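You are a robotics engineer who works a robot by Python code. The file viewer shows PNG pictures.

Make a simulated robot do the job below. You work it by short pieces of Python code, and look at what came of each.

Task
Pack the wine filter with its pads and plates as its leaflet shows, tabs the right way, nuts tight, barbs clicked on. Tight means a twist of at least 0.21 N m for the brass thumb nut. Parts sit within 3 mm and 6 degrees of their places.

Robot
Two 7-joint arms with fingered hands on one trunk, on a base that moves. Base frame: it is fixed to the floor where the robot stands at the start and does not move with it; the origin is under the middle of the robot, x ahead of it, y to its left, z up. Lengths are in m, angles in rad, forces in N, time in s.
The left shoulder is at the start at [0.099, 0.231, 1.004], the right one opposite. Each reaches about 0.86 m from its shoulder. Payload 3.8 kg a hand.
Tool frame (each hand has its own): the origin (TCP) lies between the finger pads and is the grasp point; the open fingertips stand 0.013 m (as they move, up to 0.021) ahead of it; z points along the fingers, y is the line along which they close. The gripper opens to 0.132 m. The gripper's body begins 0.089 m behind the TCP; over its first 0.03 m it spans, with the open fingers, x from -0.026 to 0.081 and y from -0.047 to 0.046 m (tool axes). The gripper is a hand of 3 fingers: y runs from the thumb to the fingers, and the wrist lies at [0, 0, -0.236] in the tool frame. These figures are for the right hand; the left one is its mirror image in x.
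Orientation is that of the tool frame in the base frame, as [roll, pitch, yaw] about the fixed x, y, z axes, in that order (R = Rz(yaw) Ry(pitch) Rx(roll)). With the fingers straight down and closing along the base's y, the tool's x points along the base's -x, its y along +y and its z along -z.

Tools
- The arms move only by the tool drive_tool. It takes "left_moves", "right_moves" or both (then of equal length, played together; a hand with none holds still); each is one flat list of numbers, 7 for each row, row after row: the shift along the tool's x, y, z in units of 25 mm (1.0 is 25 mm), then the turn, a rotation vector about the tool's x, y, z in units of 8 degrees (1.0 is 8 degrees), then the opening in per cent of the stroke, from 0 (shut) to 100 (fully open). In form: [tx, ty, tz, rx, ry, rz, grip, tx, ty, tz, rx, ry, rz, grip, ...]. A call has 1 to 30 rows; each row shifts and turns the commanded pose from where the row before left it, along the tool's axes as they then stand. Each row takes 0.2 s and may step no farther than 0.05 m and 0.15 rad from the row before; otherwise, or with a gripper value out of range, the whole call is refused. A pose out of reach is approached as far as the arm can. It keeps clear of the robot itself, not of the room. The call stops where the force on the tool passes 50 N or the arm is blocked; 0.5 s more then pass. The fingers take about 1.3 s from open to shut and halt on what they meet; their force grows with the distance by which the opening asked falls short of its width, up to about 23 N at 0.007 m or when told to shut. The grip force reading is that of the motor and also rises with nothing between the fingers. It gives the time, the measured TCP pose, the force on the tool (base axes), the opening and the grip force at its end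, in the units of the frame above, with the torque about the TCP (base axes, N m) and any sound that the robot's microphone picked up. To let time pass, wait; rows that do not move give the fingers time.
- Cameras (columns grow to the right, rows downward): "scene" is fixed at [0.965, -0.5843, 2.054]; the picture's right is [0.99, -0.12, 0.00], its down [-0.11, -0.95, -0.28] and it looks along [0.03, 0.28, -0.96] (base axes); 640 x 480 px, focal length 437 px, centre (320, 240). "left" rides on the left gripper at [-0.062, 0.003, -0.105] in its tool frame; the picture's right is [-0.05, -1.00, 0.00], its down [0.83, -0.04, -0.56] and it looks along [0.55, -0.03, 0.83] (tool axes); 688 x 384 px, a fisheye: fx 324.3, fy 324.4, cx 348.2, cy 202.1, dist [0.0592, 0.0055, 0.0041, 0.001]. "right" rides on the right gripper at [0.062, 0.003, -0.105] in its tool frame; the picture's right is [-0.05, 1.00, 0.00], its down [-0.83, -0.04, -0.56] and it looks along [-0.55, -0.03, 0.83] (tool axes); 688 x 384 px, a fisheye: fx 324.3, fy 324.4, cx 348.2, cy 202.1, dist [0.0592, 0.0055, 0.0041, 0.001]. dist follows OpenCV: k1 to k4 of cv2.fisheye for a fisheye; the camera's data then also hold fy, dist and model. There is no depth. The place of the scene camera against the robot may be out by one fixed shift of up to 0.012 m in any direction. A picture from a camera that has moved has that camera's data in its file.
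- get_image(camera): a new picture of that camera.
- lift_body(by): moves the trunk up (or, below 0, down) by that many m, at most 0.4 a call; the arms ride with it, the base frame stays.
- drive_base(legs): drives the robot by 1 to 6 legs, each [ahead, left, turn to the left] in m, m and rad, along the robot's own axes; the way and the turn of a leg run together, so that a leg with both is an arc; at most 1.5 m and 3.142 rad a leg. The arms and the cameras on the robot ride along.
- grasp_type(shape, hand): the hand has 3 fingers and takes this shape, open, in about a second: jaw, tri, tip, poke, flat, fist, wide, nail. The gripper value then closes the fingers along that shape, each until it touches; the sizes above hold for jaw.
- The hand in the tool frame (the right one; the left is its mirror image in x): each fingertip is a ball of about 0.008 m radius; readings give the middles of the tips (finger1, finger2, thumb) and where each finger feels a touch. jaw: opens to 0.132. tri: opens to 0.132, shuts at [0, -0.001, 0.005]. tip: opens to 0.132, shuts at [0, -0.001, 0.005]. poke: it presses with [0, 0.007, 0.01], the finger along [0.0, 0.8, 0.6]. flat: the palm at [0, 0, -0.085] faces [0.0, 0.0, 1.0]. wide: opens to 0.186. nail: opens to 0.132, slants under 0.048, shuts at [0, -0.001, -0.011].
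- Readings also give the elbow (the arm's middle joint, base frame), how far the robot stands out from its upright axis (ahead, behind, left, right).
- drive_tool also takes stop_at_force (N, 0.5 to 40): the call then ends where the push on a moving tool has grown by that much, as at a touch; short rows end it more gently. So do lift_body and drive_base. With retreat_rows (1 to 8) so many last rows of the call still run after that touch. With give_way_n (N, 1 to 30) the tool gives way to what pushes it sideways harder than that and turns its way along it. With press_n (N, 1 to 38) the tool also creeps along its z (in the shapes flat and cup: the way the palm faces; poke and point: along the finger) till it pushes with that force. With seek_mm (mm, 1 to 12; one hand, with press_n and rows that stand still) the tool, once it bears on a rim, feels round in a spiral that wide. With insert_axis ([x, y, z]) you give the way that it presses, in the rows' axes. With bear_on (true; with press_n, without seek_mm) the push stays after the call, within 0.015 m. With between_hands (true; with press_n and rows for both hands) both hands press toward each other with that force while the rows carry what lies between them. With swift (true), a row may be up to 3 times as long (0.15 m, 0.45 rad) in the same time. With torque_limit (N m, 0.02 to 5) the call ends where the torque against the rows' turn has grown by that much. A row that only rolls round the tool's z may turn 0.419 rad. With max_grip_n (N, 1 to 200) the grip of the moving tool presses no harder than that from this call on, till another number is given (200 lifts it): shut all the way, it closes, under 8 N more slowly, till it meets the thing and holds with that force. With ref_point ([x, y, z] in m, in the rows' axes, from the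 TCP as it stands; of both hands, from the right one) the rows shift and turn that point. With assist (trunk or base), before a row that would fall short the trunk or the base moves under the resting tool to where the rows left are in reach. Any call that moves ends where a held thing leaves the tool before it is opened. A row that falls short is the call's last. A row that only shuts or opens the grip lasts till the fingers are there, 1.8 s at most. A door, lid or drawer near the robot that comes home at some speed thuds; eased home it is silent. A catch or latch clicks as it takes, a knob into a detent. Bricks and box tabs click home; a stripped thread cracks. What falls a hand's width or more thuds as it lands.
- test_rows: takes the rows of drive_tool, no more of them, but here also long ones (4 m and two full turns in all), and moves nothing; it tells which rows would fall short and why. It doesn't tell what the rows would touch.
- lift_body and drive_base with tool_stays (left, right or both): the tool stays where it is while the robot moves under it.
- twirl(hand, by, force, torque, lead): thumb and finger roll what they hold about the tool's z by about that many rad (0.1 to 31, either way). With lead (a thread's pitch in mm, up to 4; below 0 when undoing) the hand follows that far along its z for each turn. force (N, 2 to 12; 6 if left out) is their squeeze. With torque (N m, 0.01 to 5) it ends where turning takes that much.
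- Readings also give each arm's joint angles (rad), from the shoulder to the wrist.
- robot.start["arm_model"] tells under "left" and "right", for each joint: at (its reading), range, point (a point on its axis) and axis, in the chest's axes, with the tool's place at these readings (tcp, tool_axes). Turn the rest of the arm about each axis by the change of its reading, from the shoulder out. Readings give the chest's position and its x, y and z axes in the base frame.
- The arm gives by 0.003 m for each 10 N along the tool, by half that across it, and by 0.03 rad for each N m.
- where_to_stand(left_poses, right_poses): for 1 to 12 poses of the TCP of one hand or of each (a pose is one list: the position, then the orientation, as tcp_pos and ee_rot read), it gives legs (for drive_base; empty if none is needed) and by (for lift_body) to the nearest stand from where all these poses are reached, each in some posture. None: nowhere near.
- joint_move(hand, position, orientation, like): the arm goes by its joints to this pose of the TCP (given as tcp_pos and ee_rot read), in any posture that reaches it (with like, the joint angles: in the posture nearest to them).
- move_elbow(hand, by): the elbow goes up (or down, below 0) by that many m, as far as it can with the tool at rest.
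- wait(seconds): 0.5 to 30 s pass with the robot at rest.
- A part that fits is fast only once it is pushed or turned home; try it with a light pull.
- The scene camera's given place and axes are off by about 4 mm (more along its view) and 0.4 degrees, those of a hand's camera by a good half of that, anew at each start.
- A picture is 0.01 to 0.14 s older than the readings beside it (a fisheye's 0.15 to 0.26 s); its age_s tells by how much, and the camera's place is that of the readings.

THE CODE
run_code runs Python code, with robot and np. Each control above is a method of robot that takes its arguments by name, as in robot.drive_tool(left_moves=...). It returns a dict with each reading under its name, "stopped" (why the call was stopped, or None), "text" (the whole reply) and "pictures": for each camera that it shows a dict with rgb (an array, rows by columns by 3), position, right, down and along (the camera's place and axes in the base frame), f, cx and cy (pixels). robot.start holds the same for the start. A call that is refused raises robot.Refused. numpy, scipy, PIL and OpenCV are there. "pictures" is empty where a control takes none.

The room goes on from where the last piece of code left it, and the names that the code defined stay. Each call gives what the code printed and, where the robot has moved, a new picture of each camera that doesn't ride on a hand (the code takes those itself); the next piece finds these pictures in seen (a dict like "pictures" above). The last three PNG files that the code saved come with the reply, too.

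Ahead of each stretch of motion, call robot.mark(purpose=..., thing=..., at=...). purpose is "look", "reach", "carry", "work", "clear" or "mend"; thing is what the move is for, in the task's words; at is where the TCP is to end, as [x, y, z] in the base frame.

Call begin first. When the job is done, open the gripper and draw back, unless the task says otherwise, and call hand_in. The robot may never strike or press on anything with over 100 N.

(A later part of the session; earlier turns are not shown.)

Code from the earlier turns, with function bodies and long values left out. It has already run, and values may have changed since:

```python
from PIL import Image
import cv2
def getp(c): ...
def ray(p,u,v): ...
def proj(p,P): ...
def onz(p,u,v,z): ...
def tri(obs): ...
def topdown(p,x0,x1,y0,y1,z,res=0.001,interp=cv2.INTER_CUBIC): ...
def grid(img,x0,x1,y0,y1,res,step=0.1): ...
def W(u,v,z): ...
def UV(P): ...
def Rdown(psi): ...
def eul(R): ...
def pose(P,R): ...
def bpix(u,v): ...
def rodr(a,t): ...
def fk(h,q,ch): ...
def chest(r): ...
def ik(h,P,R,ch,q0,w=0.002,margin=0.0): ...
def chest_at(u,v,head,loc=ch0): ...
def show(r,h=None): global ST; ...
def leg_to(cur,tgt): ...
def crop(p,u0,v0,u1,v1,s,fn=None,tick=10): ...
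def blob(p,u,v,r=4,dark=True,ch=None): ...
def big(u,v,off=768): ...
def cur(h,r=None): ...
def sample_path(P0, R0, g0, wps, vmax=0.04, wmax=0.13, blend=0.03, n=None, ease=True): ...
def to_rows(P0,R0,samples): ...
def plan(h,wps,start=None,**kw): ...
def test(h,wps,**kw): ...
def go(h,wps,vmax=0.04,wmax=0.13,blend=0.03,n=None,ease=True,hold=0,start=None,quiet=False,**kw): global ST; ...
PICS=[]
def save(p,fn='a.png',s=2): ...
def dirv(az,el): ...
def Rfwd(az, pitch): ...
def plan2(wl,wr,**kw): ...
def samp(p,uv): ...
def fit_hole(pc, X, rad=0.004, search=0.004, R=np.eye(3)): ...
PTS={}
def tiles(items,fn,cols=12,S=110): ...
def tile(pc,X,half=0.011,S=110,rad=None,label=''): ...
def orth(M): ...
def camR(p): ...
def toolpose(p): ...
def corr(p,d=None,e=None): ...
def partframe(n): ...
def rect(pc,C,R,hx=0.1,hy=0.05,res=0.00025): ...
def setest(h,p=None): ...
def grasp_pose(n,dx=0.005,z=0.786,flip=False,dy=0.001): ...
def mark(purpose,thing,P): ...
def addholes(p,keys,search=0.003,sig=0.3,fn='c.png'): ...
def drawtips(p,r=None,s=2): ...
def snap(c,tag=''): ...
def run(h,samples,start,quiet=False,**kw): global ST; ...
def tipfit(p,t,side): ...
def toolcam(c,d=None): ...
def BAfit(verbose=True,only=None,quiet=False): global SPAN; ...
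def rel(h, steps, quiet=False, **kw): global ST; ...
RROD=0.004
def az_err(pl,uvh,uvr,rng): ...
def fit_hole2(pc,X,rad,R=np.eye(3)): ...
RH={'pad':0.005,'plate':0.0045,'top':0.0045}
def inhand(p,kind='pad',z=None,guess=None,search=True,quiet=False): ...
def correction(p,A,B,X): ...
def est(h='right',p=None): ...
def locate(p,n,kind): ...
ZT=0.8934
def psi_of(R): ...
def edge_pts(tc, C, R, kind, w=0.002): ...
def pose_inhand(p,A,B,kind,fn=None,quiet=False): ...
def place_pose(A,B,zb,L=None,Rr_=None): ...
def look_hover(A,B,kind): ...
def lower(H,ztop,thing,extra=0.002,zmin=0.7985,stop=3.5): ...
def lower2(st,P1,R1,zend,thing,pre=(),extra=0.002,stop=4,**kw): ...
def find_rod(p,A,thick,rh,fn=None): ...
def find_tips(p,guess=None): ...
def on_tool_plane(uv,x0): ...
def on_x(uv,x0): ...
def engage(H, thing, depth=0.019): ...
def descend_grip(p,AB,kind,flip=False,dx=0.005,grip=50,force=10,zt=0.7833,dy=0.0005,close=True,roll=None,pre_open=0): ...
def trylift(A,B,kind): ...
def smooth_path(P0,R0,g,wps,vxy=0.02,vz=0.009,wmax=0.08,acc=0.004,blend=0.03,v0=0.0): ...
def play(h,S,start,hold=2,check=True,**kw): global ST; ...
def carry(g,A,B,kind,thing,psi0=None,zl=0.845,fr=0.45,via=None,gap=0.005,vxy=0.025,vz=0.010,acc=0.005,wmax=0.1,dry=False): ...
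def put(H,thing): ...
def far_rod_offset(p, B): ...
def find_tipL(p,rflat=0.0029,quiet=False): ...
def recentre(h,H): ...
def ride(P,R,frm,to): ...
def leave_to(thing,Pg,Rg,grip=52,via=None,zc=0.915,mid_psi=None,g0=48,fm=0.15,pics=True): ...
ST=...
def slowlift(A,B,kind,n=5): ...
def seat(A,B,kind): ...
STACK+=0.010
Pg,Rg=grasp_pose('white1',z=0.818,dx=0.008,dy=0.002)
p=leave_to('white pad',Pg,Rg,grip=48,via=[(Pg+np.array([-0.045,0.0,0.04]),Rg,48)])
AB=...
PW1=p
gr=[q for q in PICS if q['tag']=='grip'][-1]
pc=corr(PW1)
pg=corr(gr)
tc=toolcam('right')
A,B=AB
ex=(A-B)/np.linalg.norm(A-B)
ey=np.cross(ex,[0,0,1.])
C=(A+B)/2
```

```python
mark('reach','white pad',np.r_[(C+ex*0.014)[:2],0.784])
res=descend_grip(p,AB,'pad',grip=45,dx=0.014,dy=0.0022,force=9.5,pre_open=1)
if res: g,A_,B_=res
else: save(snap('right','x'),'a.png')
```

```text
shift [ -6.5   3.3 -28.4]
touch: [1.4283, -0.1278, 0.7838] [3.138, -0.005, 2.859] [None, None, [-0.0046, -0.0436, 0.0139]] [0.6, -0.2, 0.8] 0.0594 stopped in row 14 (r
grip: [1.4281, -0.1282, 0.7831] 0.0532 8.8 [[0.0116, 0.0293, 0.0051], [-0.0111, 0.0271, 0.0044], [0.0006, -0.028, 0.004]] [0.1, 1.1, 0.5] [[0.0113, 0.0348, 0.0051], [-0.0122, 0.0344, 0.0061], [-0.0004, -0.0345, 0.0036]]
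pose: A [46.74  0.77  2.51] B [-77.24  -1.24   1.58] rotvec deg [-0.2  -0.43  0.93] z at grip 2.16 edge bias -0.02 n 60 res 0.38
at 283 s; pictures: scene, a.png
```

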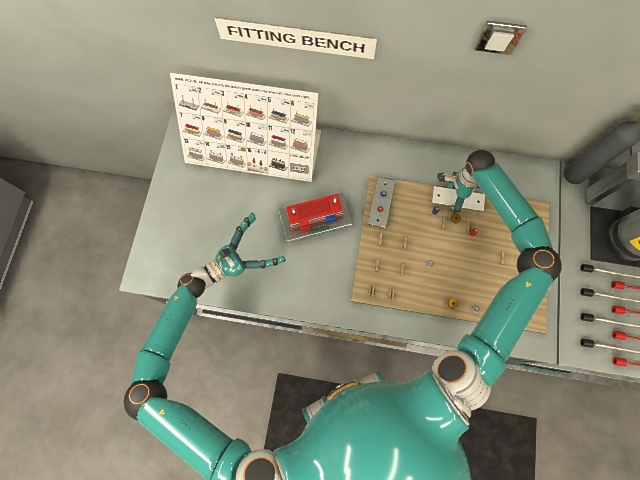

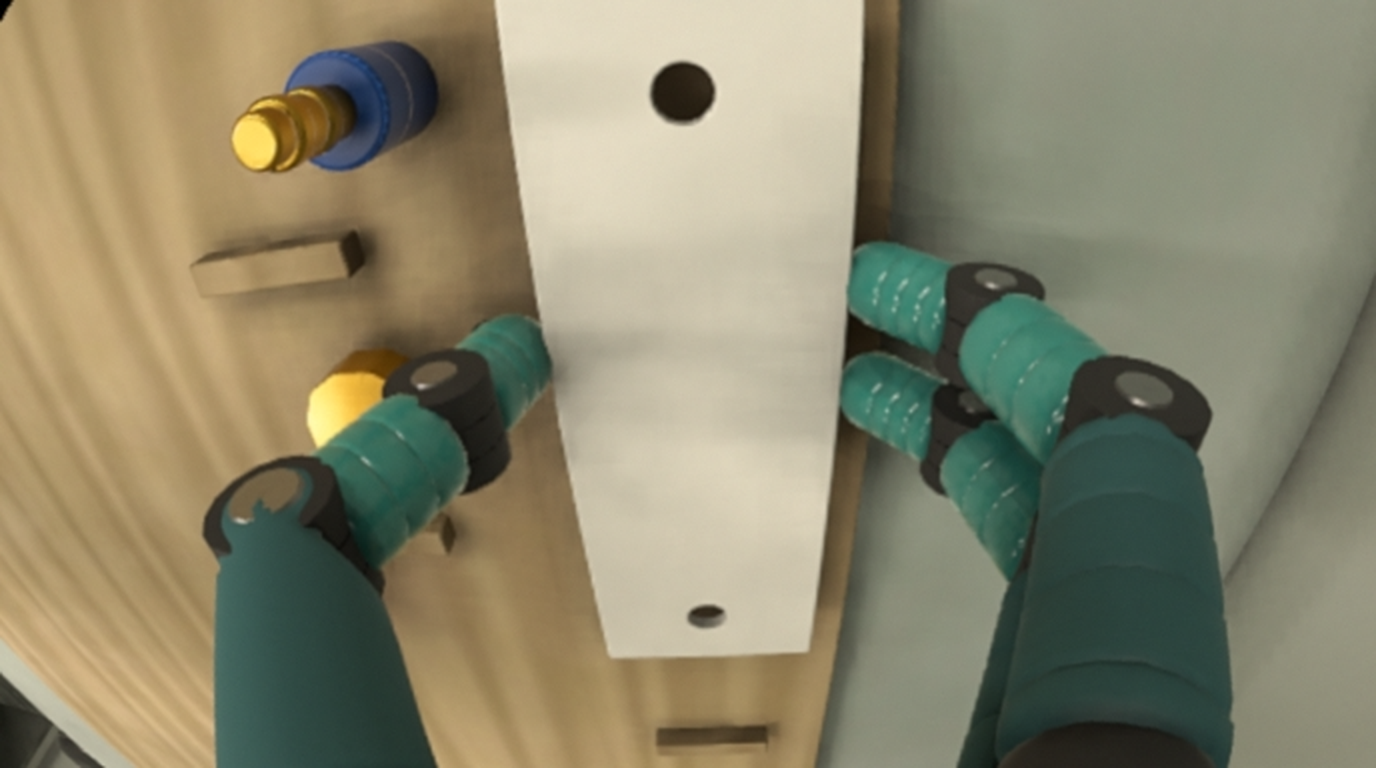

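```python
GW1=g
H=carry(g,A_,B_,'pad','white pad',zl=0.85,vxy=0.038,vz=0.014,acc=0.007,gap=0.006)
```

```text
24 rows None [0.9736, -0.1361, 0.905] 0.0506 9.9 [0.03, -0.32, 0.1] [1.995, 0.691, -1.058, 0.906, 1.447, -1.77, 0.806]
pose: A [46.84  0.45  2.04] B [-77.15  -1.26   2.49] rotvec deg [0.5  0.21 0.79] z at grip 2.21 edge bias -0.05 n 60 res 0.27
rod seen minus expected [0.7 2.3 0. ] score 25.1 gap under part 5.3
correction mm [ 1.64  0.13 -0.12] mrad [ 1.8 -7.6 -0.3]
at 288 s; pictures: scene, a.png
```

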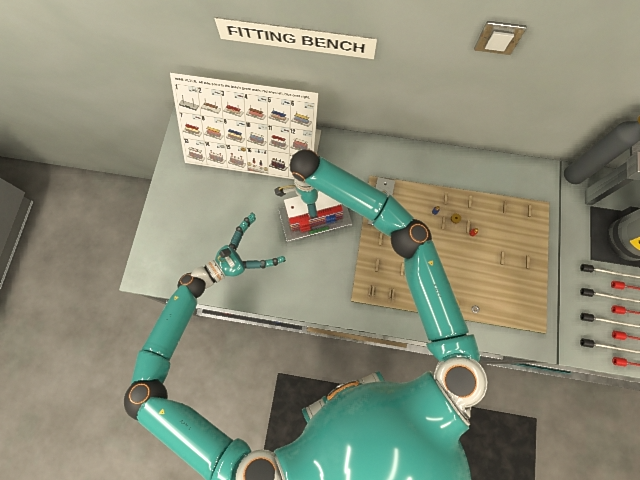

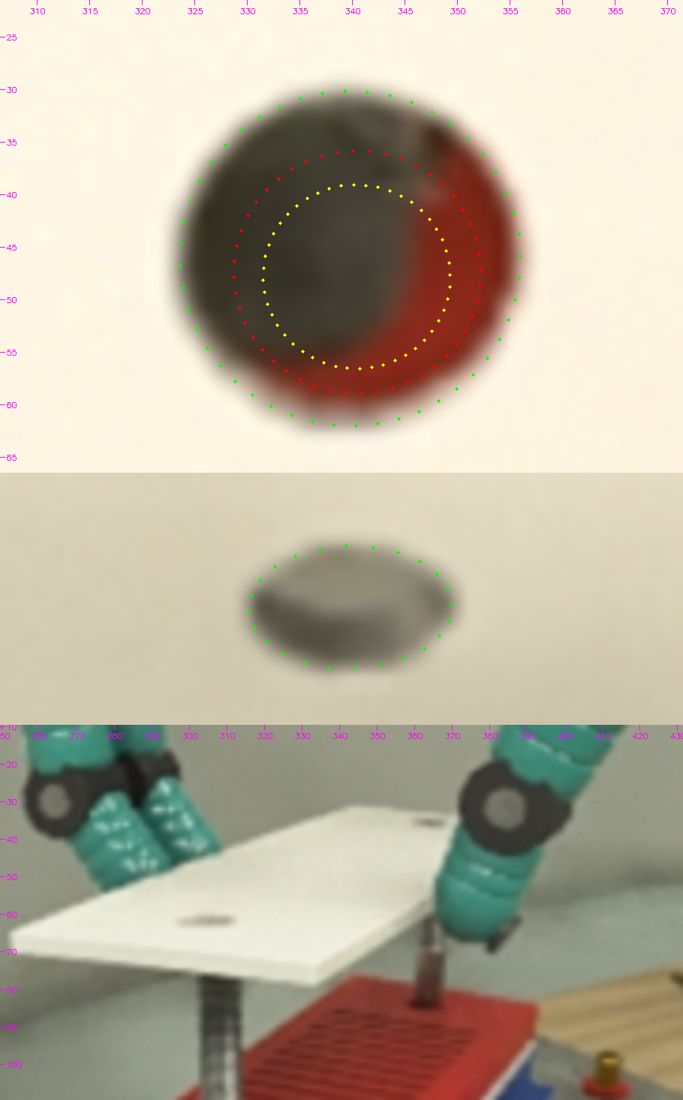

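```python
pc=corr(H['h']); X=onz(pc,334.4,44.4,ZT-0.0011); X[2]=ZT
print(np.round((X-PTS['tipL'])*1000,2))
ang=np.linspace(0,2*np.pi,36,endpoint=False); D=np.stack([np.cos(ang),np.sin(ang),0*ang],1)
im=crop(np.clip(H['h']['rgb'].astype(float)*2,0,255).astype(np.uint8),315,22,365,70,14,tick=5)
for q in proj(pc,X+D*RROD+[0,0,-0.0011]): cv2.circle(im,(int((q[0]-315+.5)*14),int((q[1]-22+.5)*14)),2,(0,255,255),-1)
Image.fromarray(im).save('a.png')
H['X']=X; H['tg']=place_pose(H['A'],H['B'],H['zc'],X,X+PTS['tipR']-PTS['tipL']); print(np.round((H['tg'][0]-H['st'][0])*1000,2))
```

```text
[-0.16  0.13  0.  ]
[ 0.78 -2.04 -0.12]
at 288 s; pictures: a.png
```

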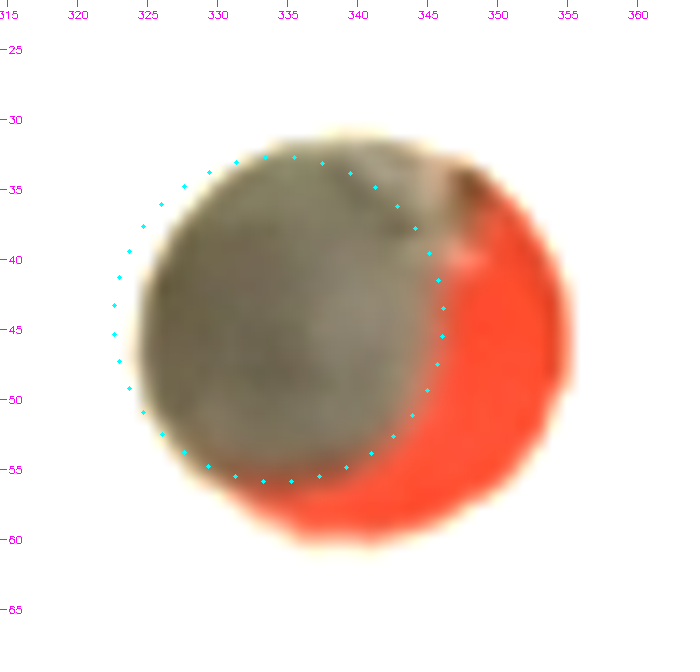

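```python
H['X']=X+np.array([0.0002,0.0001,0])
r,h=put(H,'white pad')
```

```text
engage [ 1.01 -1.93  0.  ]  [0.9761, -0.1388, 0.8805] aim 0.8807 [-0.8, 0.1, 0.5]
pose: A [46.59  0.52  2.02] B [-77.39  -1.27   2.53] rotvec deg [0.63 0.24 0.83] z at grip 2.21 edge bias -0.03 n 59 res 0.37
tip minus expected [0.6 0.5 0. ] 4.8 [341.2  51.3]
rods minus holes: along -0.58 across 0.63 0.66 far seen [0.8  0.7  0.7  0.75 0.75]
rows 10  [0.975, -0.1387, 0.8568] expected z 0.8568 [0.0, 1.1, 1.6] [0.05, 0.01, -0.02] 0.0503 {}
at 292 s; pictures: scene, c.png, b.png, a.png
```

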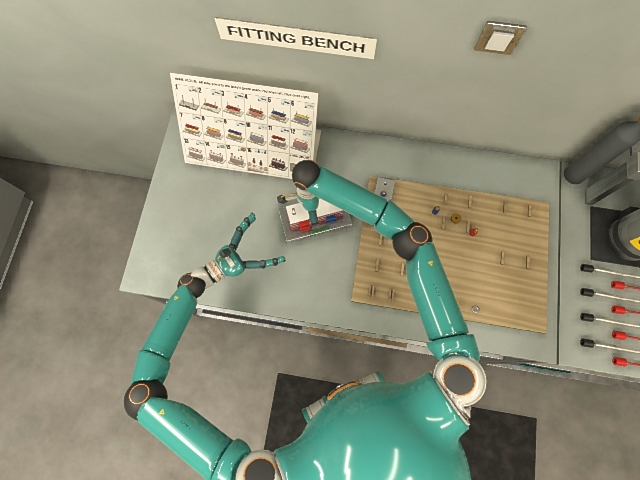

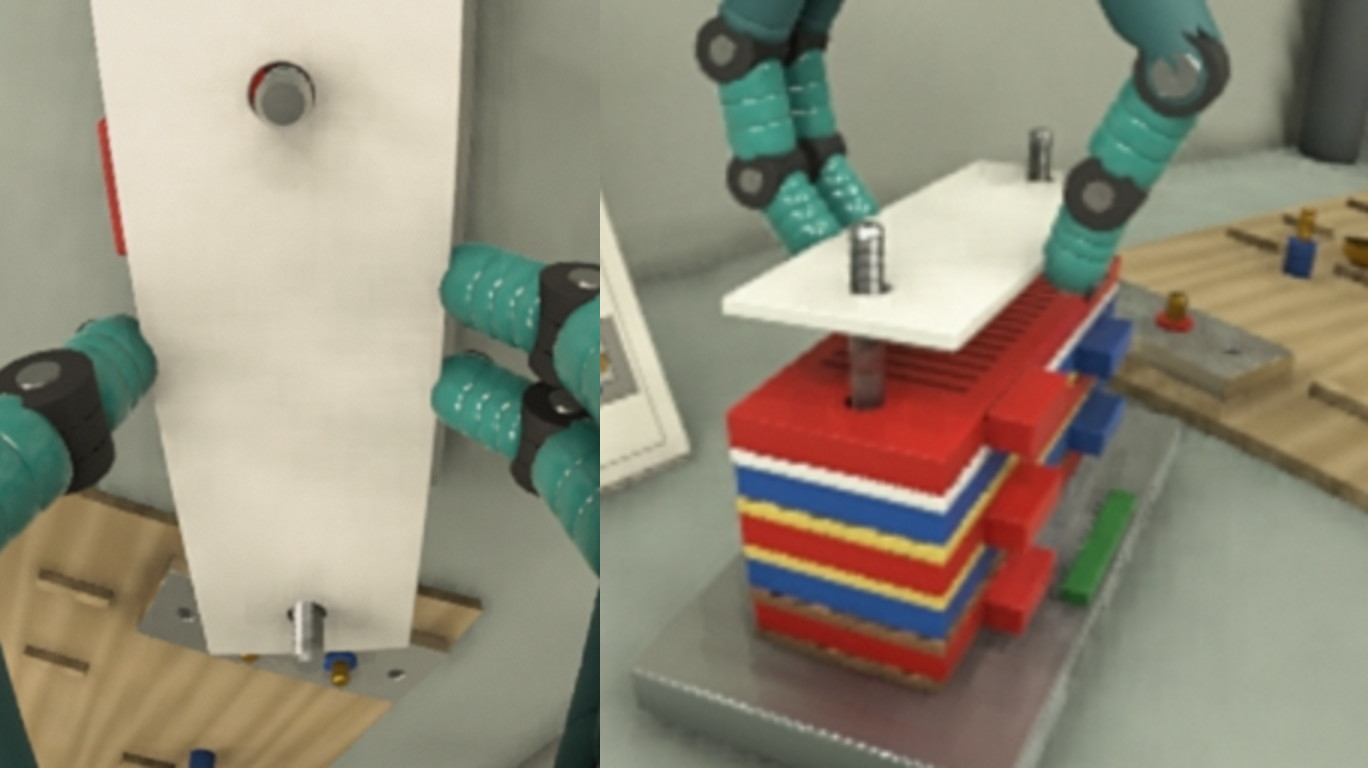

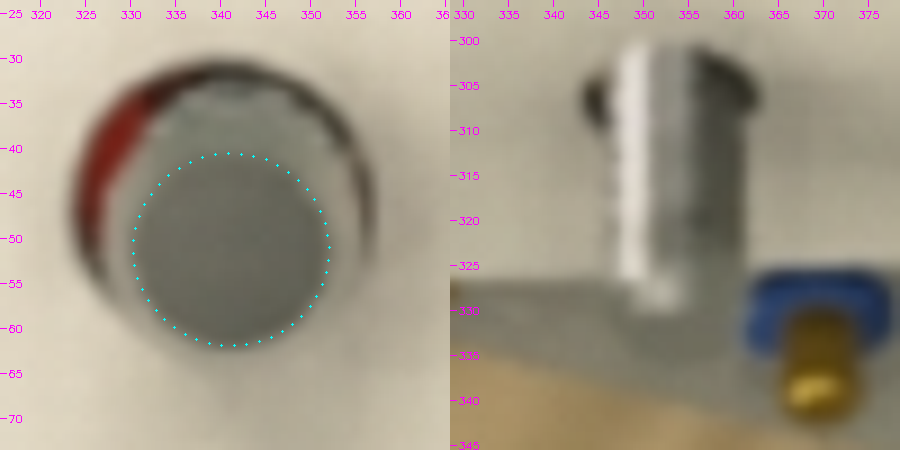

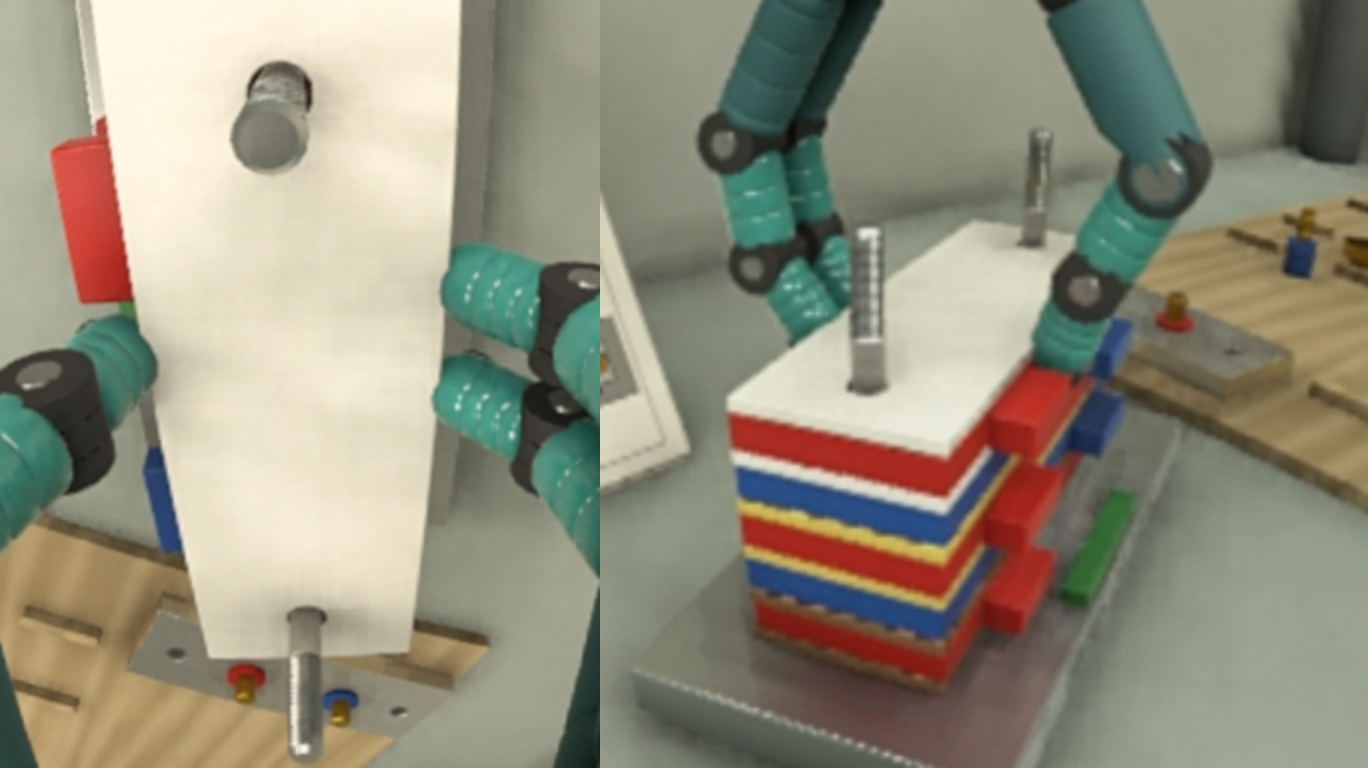

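```python
STACK+=0.004
Pg,Rg=grasp_pose('top',z=0.818,dx=0.005,dy=0.001)
print(Pg,np.degrees(psi_of(Rg)))
p=leave_to('top plate',Pg,Rg,grip=50,fm=0.135)
if p is not None: AB=locate(p,'top','top')
```

```text
[ 1.1994 -0.1188  0.818 ] 70.11010274289278
15 rows None [1.2003, -0.1165, 0.8161] 0.0668 0.1 [-0.26, -0.35, 0.12] [1.623, 1.206, -1.004, 1.285, 1.508, -1.607, -0.457]
top 0 (array([1. , 0.3, 0. ]), np.float64(4.87), np.float64(0.03), 35)
top 1 (array([1.4, 0.5, 0. ]), np.float64(5.11), np.float64(0.12), 48)
span 0.1241950555199411
at 296 s; pictures: scene, a.png, b.png
```

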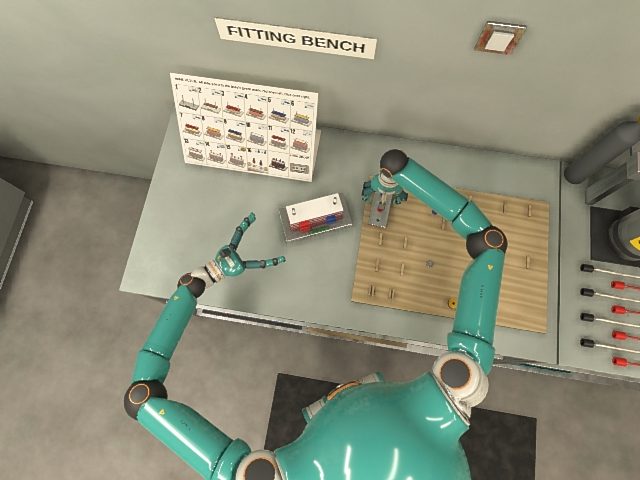

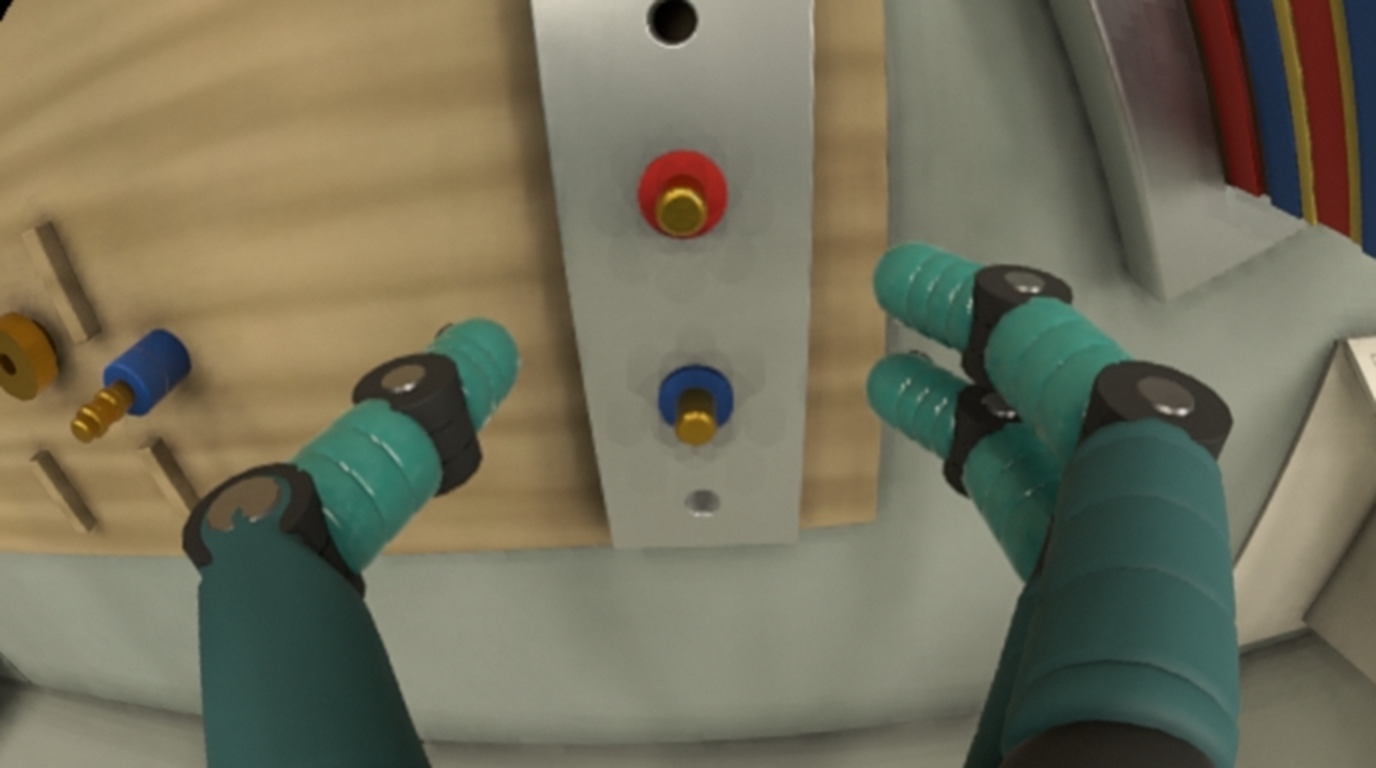

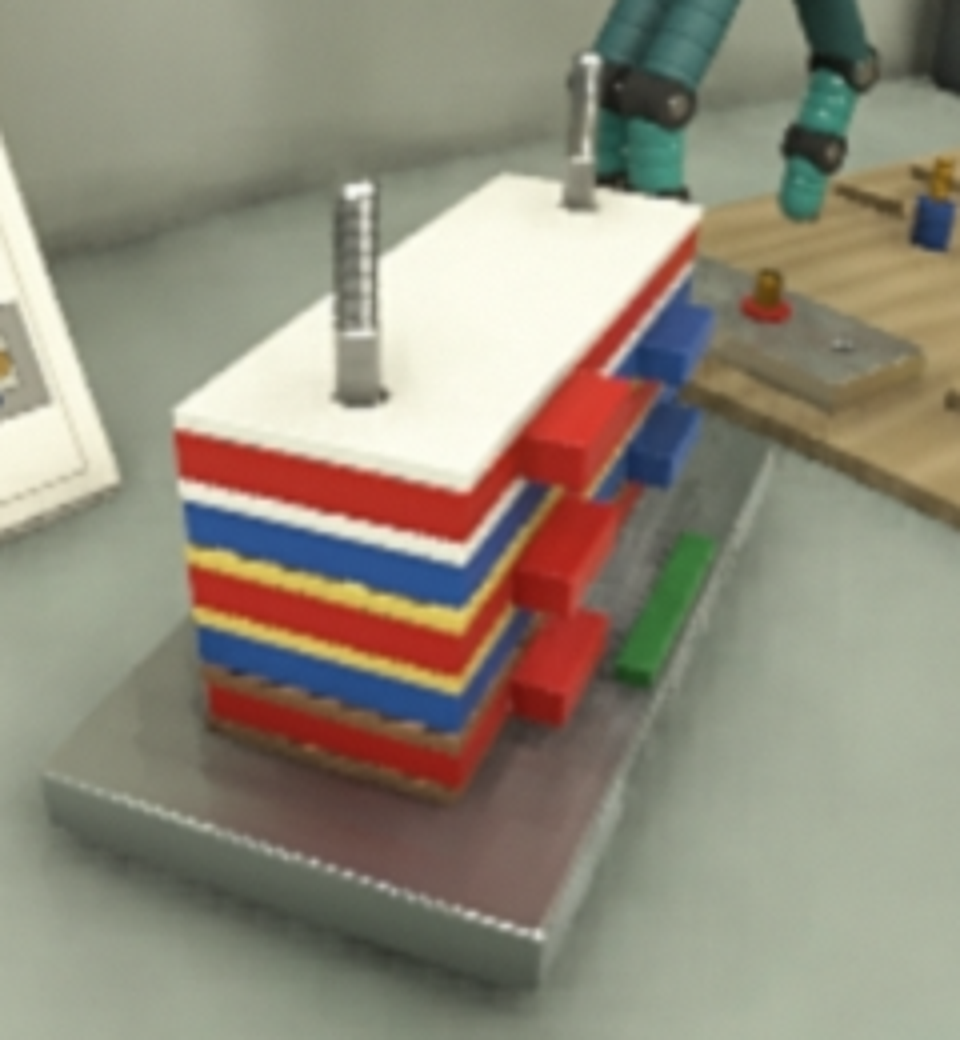

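```python
PTOP=p
RH['top']=0.0048
mark('reach','top plate',np.r_[((AB[0]+AB[1])/2)[:2],0.783])
res=descend_grip(p,AB,'top',grip=50,dx=0.004,force=11,roll=-0.2)
if res: g,A_,B_=res
else: save(snap('right','x'),'a.png')
```

```text
shift [  1.1  -0.3 -27.7]
touch: [1.2007, -0.1176, 0.7837] [3.135, -0.003, -1.922] [[0.0105, 0.042, 0.0141], None, None] [0.9, 0.5, -0.1] 0.0668 stopped in row 13 (r
grip: [1.2008, -0.1176, 0.7836] 0.0513 10.5 [[0.0114, 0.0273, 0.0057], [-0.0122, 0.0282, 0.0052], [0.0003, -0.0291, 0.0037]] [-0.1, 0.0, 0.3] [[0.0115, 0.0332, 0.0052], [-0.0123, 0.0331, 0.0055], [0.0003, -0.0358, 0.0041]]
pose: A [57.34 -0.36  2.32] B [-66.66  -0.43   1.13] rotvec deg [-0.17 -0.55  0.03] z at grip 1.77 edge bias -0.03 n 42 res 0.35
at 301 s; pictures: scene, a.png
```

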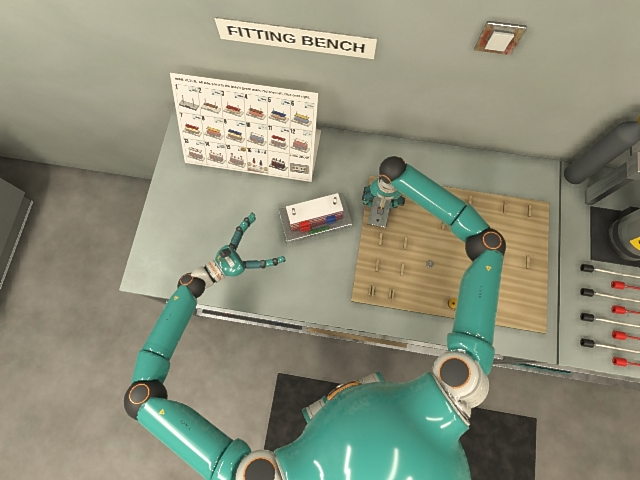

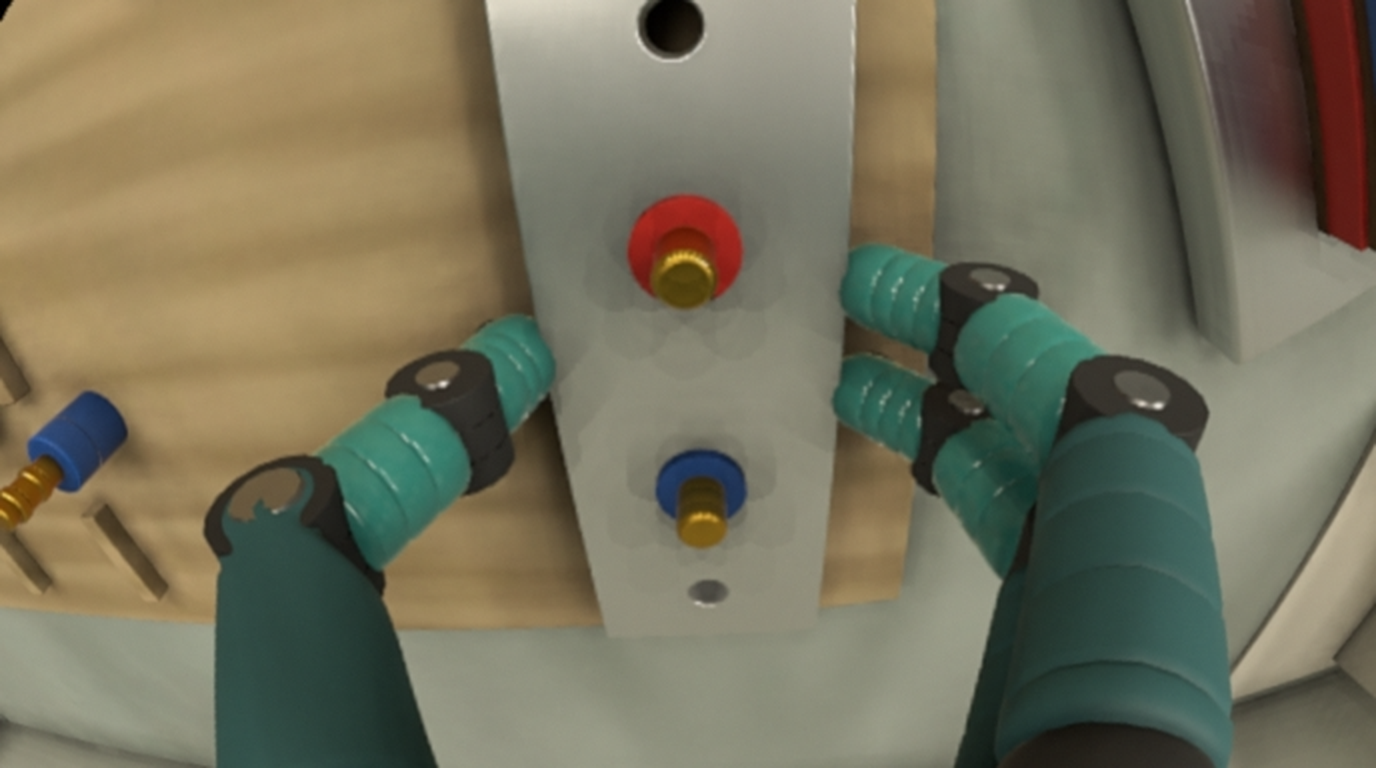

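```python
GTOP=g
mark('carry','top plate',[0.985,-0.137,0.91])
r=rel('right',[(0,0,-d,0) for d in (0.002,0.004,0.006,0.004,0,0)],quiet=True)
print(r['right_tcp_pos'],r['right_finger_gap'],r['right_grasp_force'],r.get('right_touch'),r.get('right_mean force'),r['right_moment'],r['stopped'])
g=snap('right','lift'); save(g,'a.png'); A_,B_,Rh=pose_inhand(g,A_,B_,'top')
```

```text
[1.2, -0.1194, 0.7976] 0.0513 11.0 [[0.0112, 0.0281, 0.0045], [-0.0118, 0.0288, 0.0053], [-0.0006, -0.0277, 0.0031]] [-0.04, -0.37, -3.16] [-0.03, 0.0, -0.01] None
pose: A [57.32 -0.37  1.71] B [-66.68  -0.37   2.25] rotvec deg [-0.25  0.25  0.  ] z at grip 1.96 edge bias -0.02 n 39 res 0.4
at 302 s; pictures: scene, a.png
```

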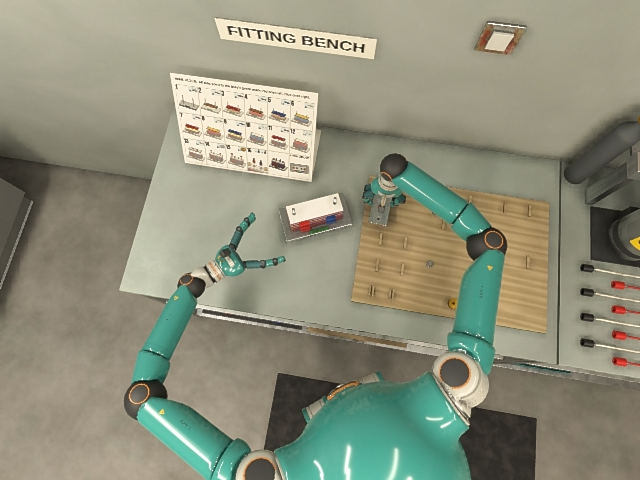

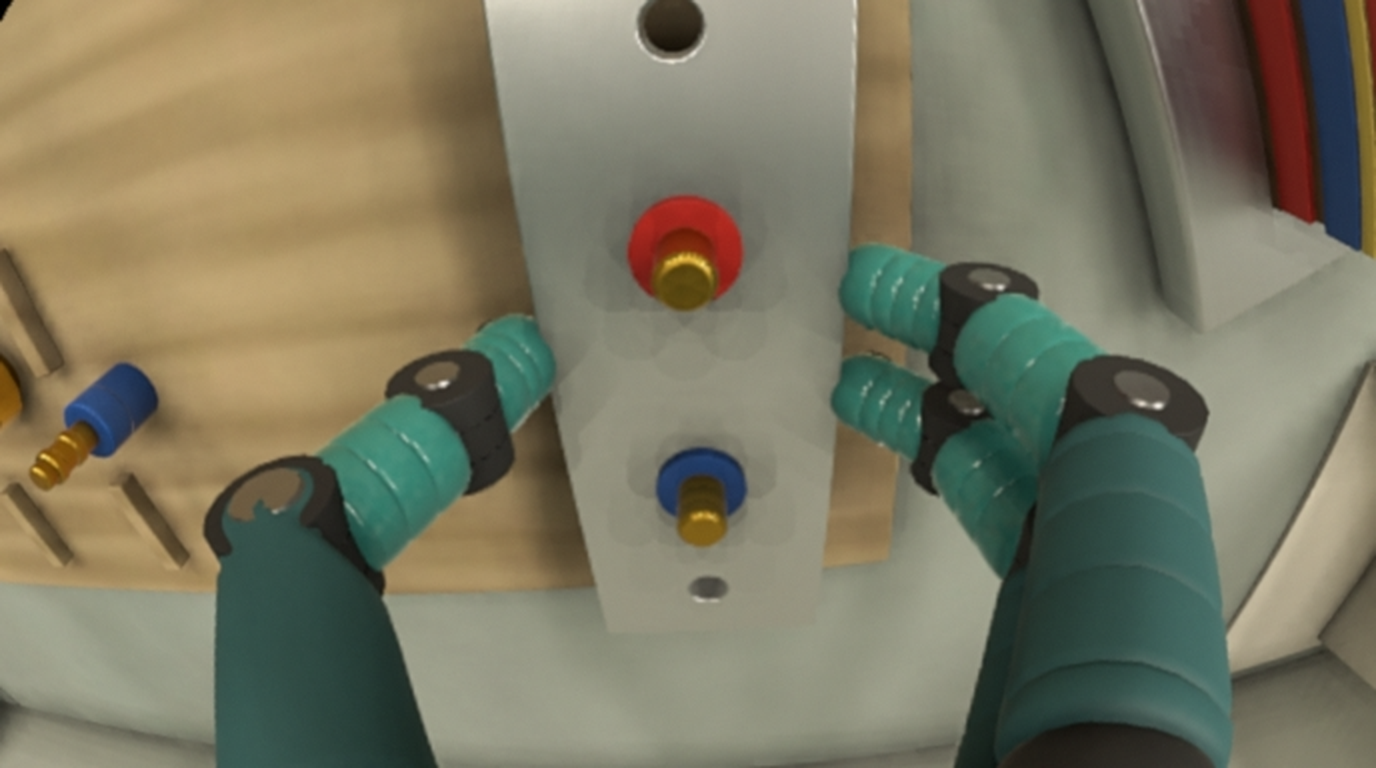

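```python
P0,R0=est(p=g); ps0=psi_of(R0); ps1=np.radians(8.44)
via=[(np.array([1.195,-0.120,0.86]),Rdown(ps0+(ps1-ps0)*0.15),0),(np.array([1.15,-0.124,0.928]),Rdown(ps0+(ps1-ps0)*0.45),0)]
S=carry(g,A_,B_,'top','top plate',zl=0,via=via,vxy=0.022,acc=0.004,vz=0.011,gap=0.006,wmax=0.09,dry=True)
# clearance of the plate's outline to the right rod and the stack
for P,R,_ in S:
    L=R.T@(PTS['tipR']-P); dxy=np.hypot(max(abs(L[0]+0.0047)-0.08,0),max(abs(L[1])-0.028,0))
    print(np.round(P,3),round(dxy,3),round(P[2]-0.014-ZT,3),end=' | ')
if len(S)<=28: H=carry(g,A_,B_,'top','top plate',zl=0,via=via,vxy=0.022,acc=0.004,vz=0.011,gap=0.006,wmax=0.09)
```

```text
24
[ 1.2   -0.12   0.802] 0.109 -0.106 | [ 1.2   -0.12   0.809] 0.107 -0.098 | [ 1.199 -0.12   0.82 ] 0.104 -0.088 | [ 1.198 -0.12   0.831] 0.101 -0.077 | [ 1.197 -0.12   0.842] 0.098 -0.066 | [ 1.194 -0.12   0.852] 0.094 -0.055 | [ 1.19  -0.12   0.863] 0.088 -0.044 | [ 1.185 -0.121  0.874] 0.08 -0.033 | [ 1.178 -0.121  0.885] 0.071 -0.022 | [ 1.171 -0.122  0.896] 0.061 -0.011 | [ 1.164 -0.123  0.907] 0.052 -0.0 | [ 1.154 -0.124  0.918] 0.041 0.011 | [ 1.14  -0.125  0.926] 0.027 0.018 | [ 1.123 -0.126  0.928] 0.013 0.021 | [ 1.102 -0.128  0.928] 0.0 0.021 | [ 1.08  -0.13   0.929] 0.0 0.021 | [ 1.058 -0.131  0.929] 0.0 0.021 | [ 1.037 -0.133  0.929] 0.0 0.022 | [ 1.018 -0.135  0.929] 0.0 0.022 | [ 1.003 -0.136  0.929] 0.0 0.022 | [ 0.992 -0.137  0.927] 0.0 0.02 | [ 0.986 -0.137  0.924] 0.0 0.016 | [ 0.985 -0.137  0.917] 0.0 0.009 | [ 0.985 -0.137  0.913] 0.0 0.006 | 26 rows None [0.986, -0.1345, 0.9152] 0.0513 11.0 [0.35, -0.34, -3.17] [1.995, 0.719, -1.031, 0.941, 1.433, -1.806, 0.819]
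pose: A [57.21 -0.39  0.88] B [-66.77  -0.3    3.18] rotvec deg [-0.05  1.06 -0.04] z at grip 1.94 edge bias -0.02 n 48 res 0.56
rod seen minus expected [0.  0.8 0. ] score 147.7 gap under part 8.2
correction mm [-0.31 -0.86 -0.06] mrad [  0.  -12.   -6.8]
at 308 s; pictures: scene, a.png
```

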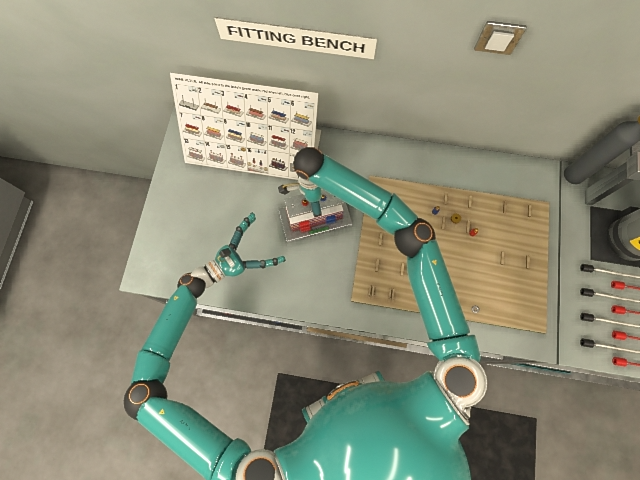

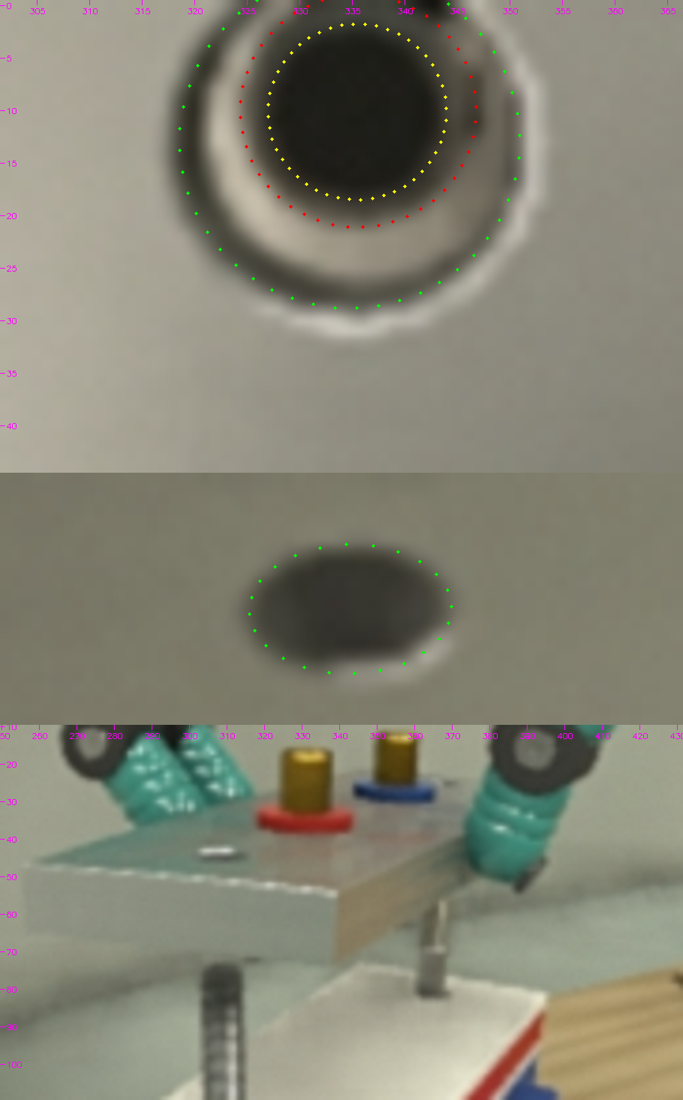

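```python
r,h=put(H,'top plate')
```

```text
engage [-0.36 -0.89  0.  ]  [0.9843, -0.1357, 0.8861] aim 0.8884 [0.4, -0.3, -2.8]
pose: A [56.9   0.47 -1.88] B [-66.99  -0.19   3.23] rotvec deg [0.22 2.36 0.3 ] z at grip 0.47 edge bias -0.03 n 48 res 0.78
tip minus expected [-0.4  1.6  0. ] 2.7 [337.9  12.1]
rods minus holes: along -0.74 across 0.31 1.37 far seen [0.8  0.85 1.1  1.05 1.05]
rows 9  [0.9841, -0.1371, 0.8686] expected z 0.8671 [-0.1, 0.9, -0.5] [0.03, -0.03, -0.03] 0.0513 {}
at 312 s; pictures: scene, c.png, b.png, a.png
```

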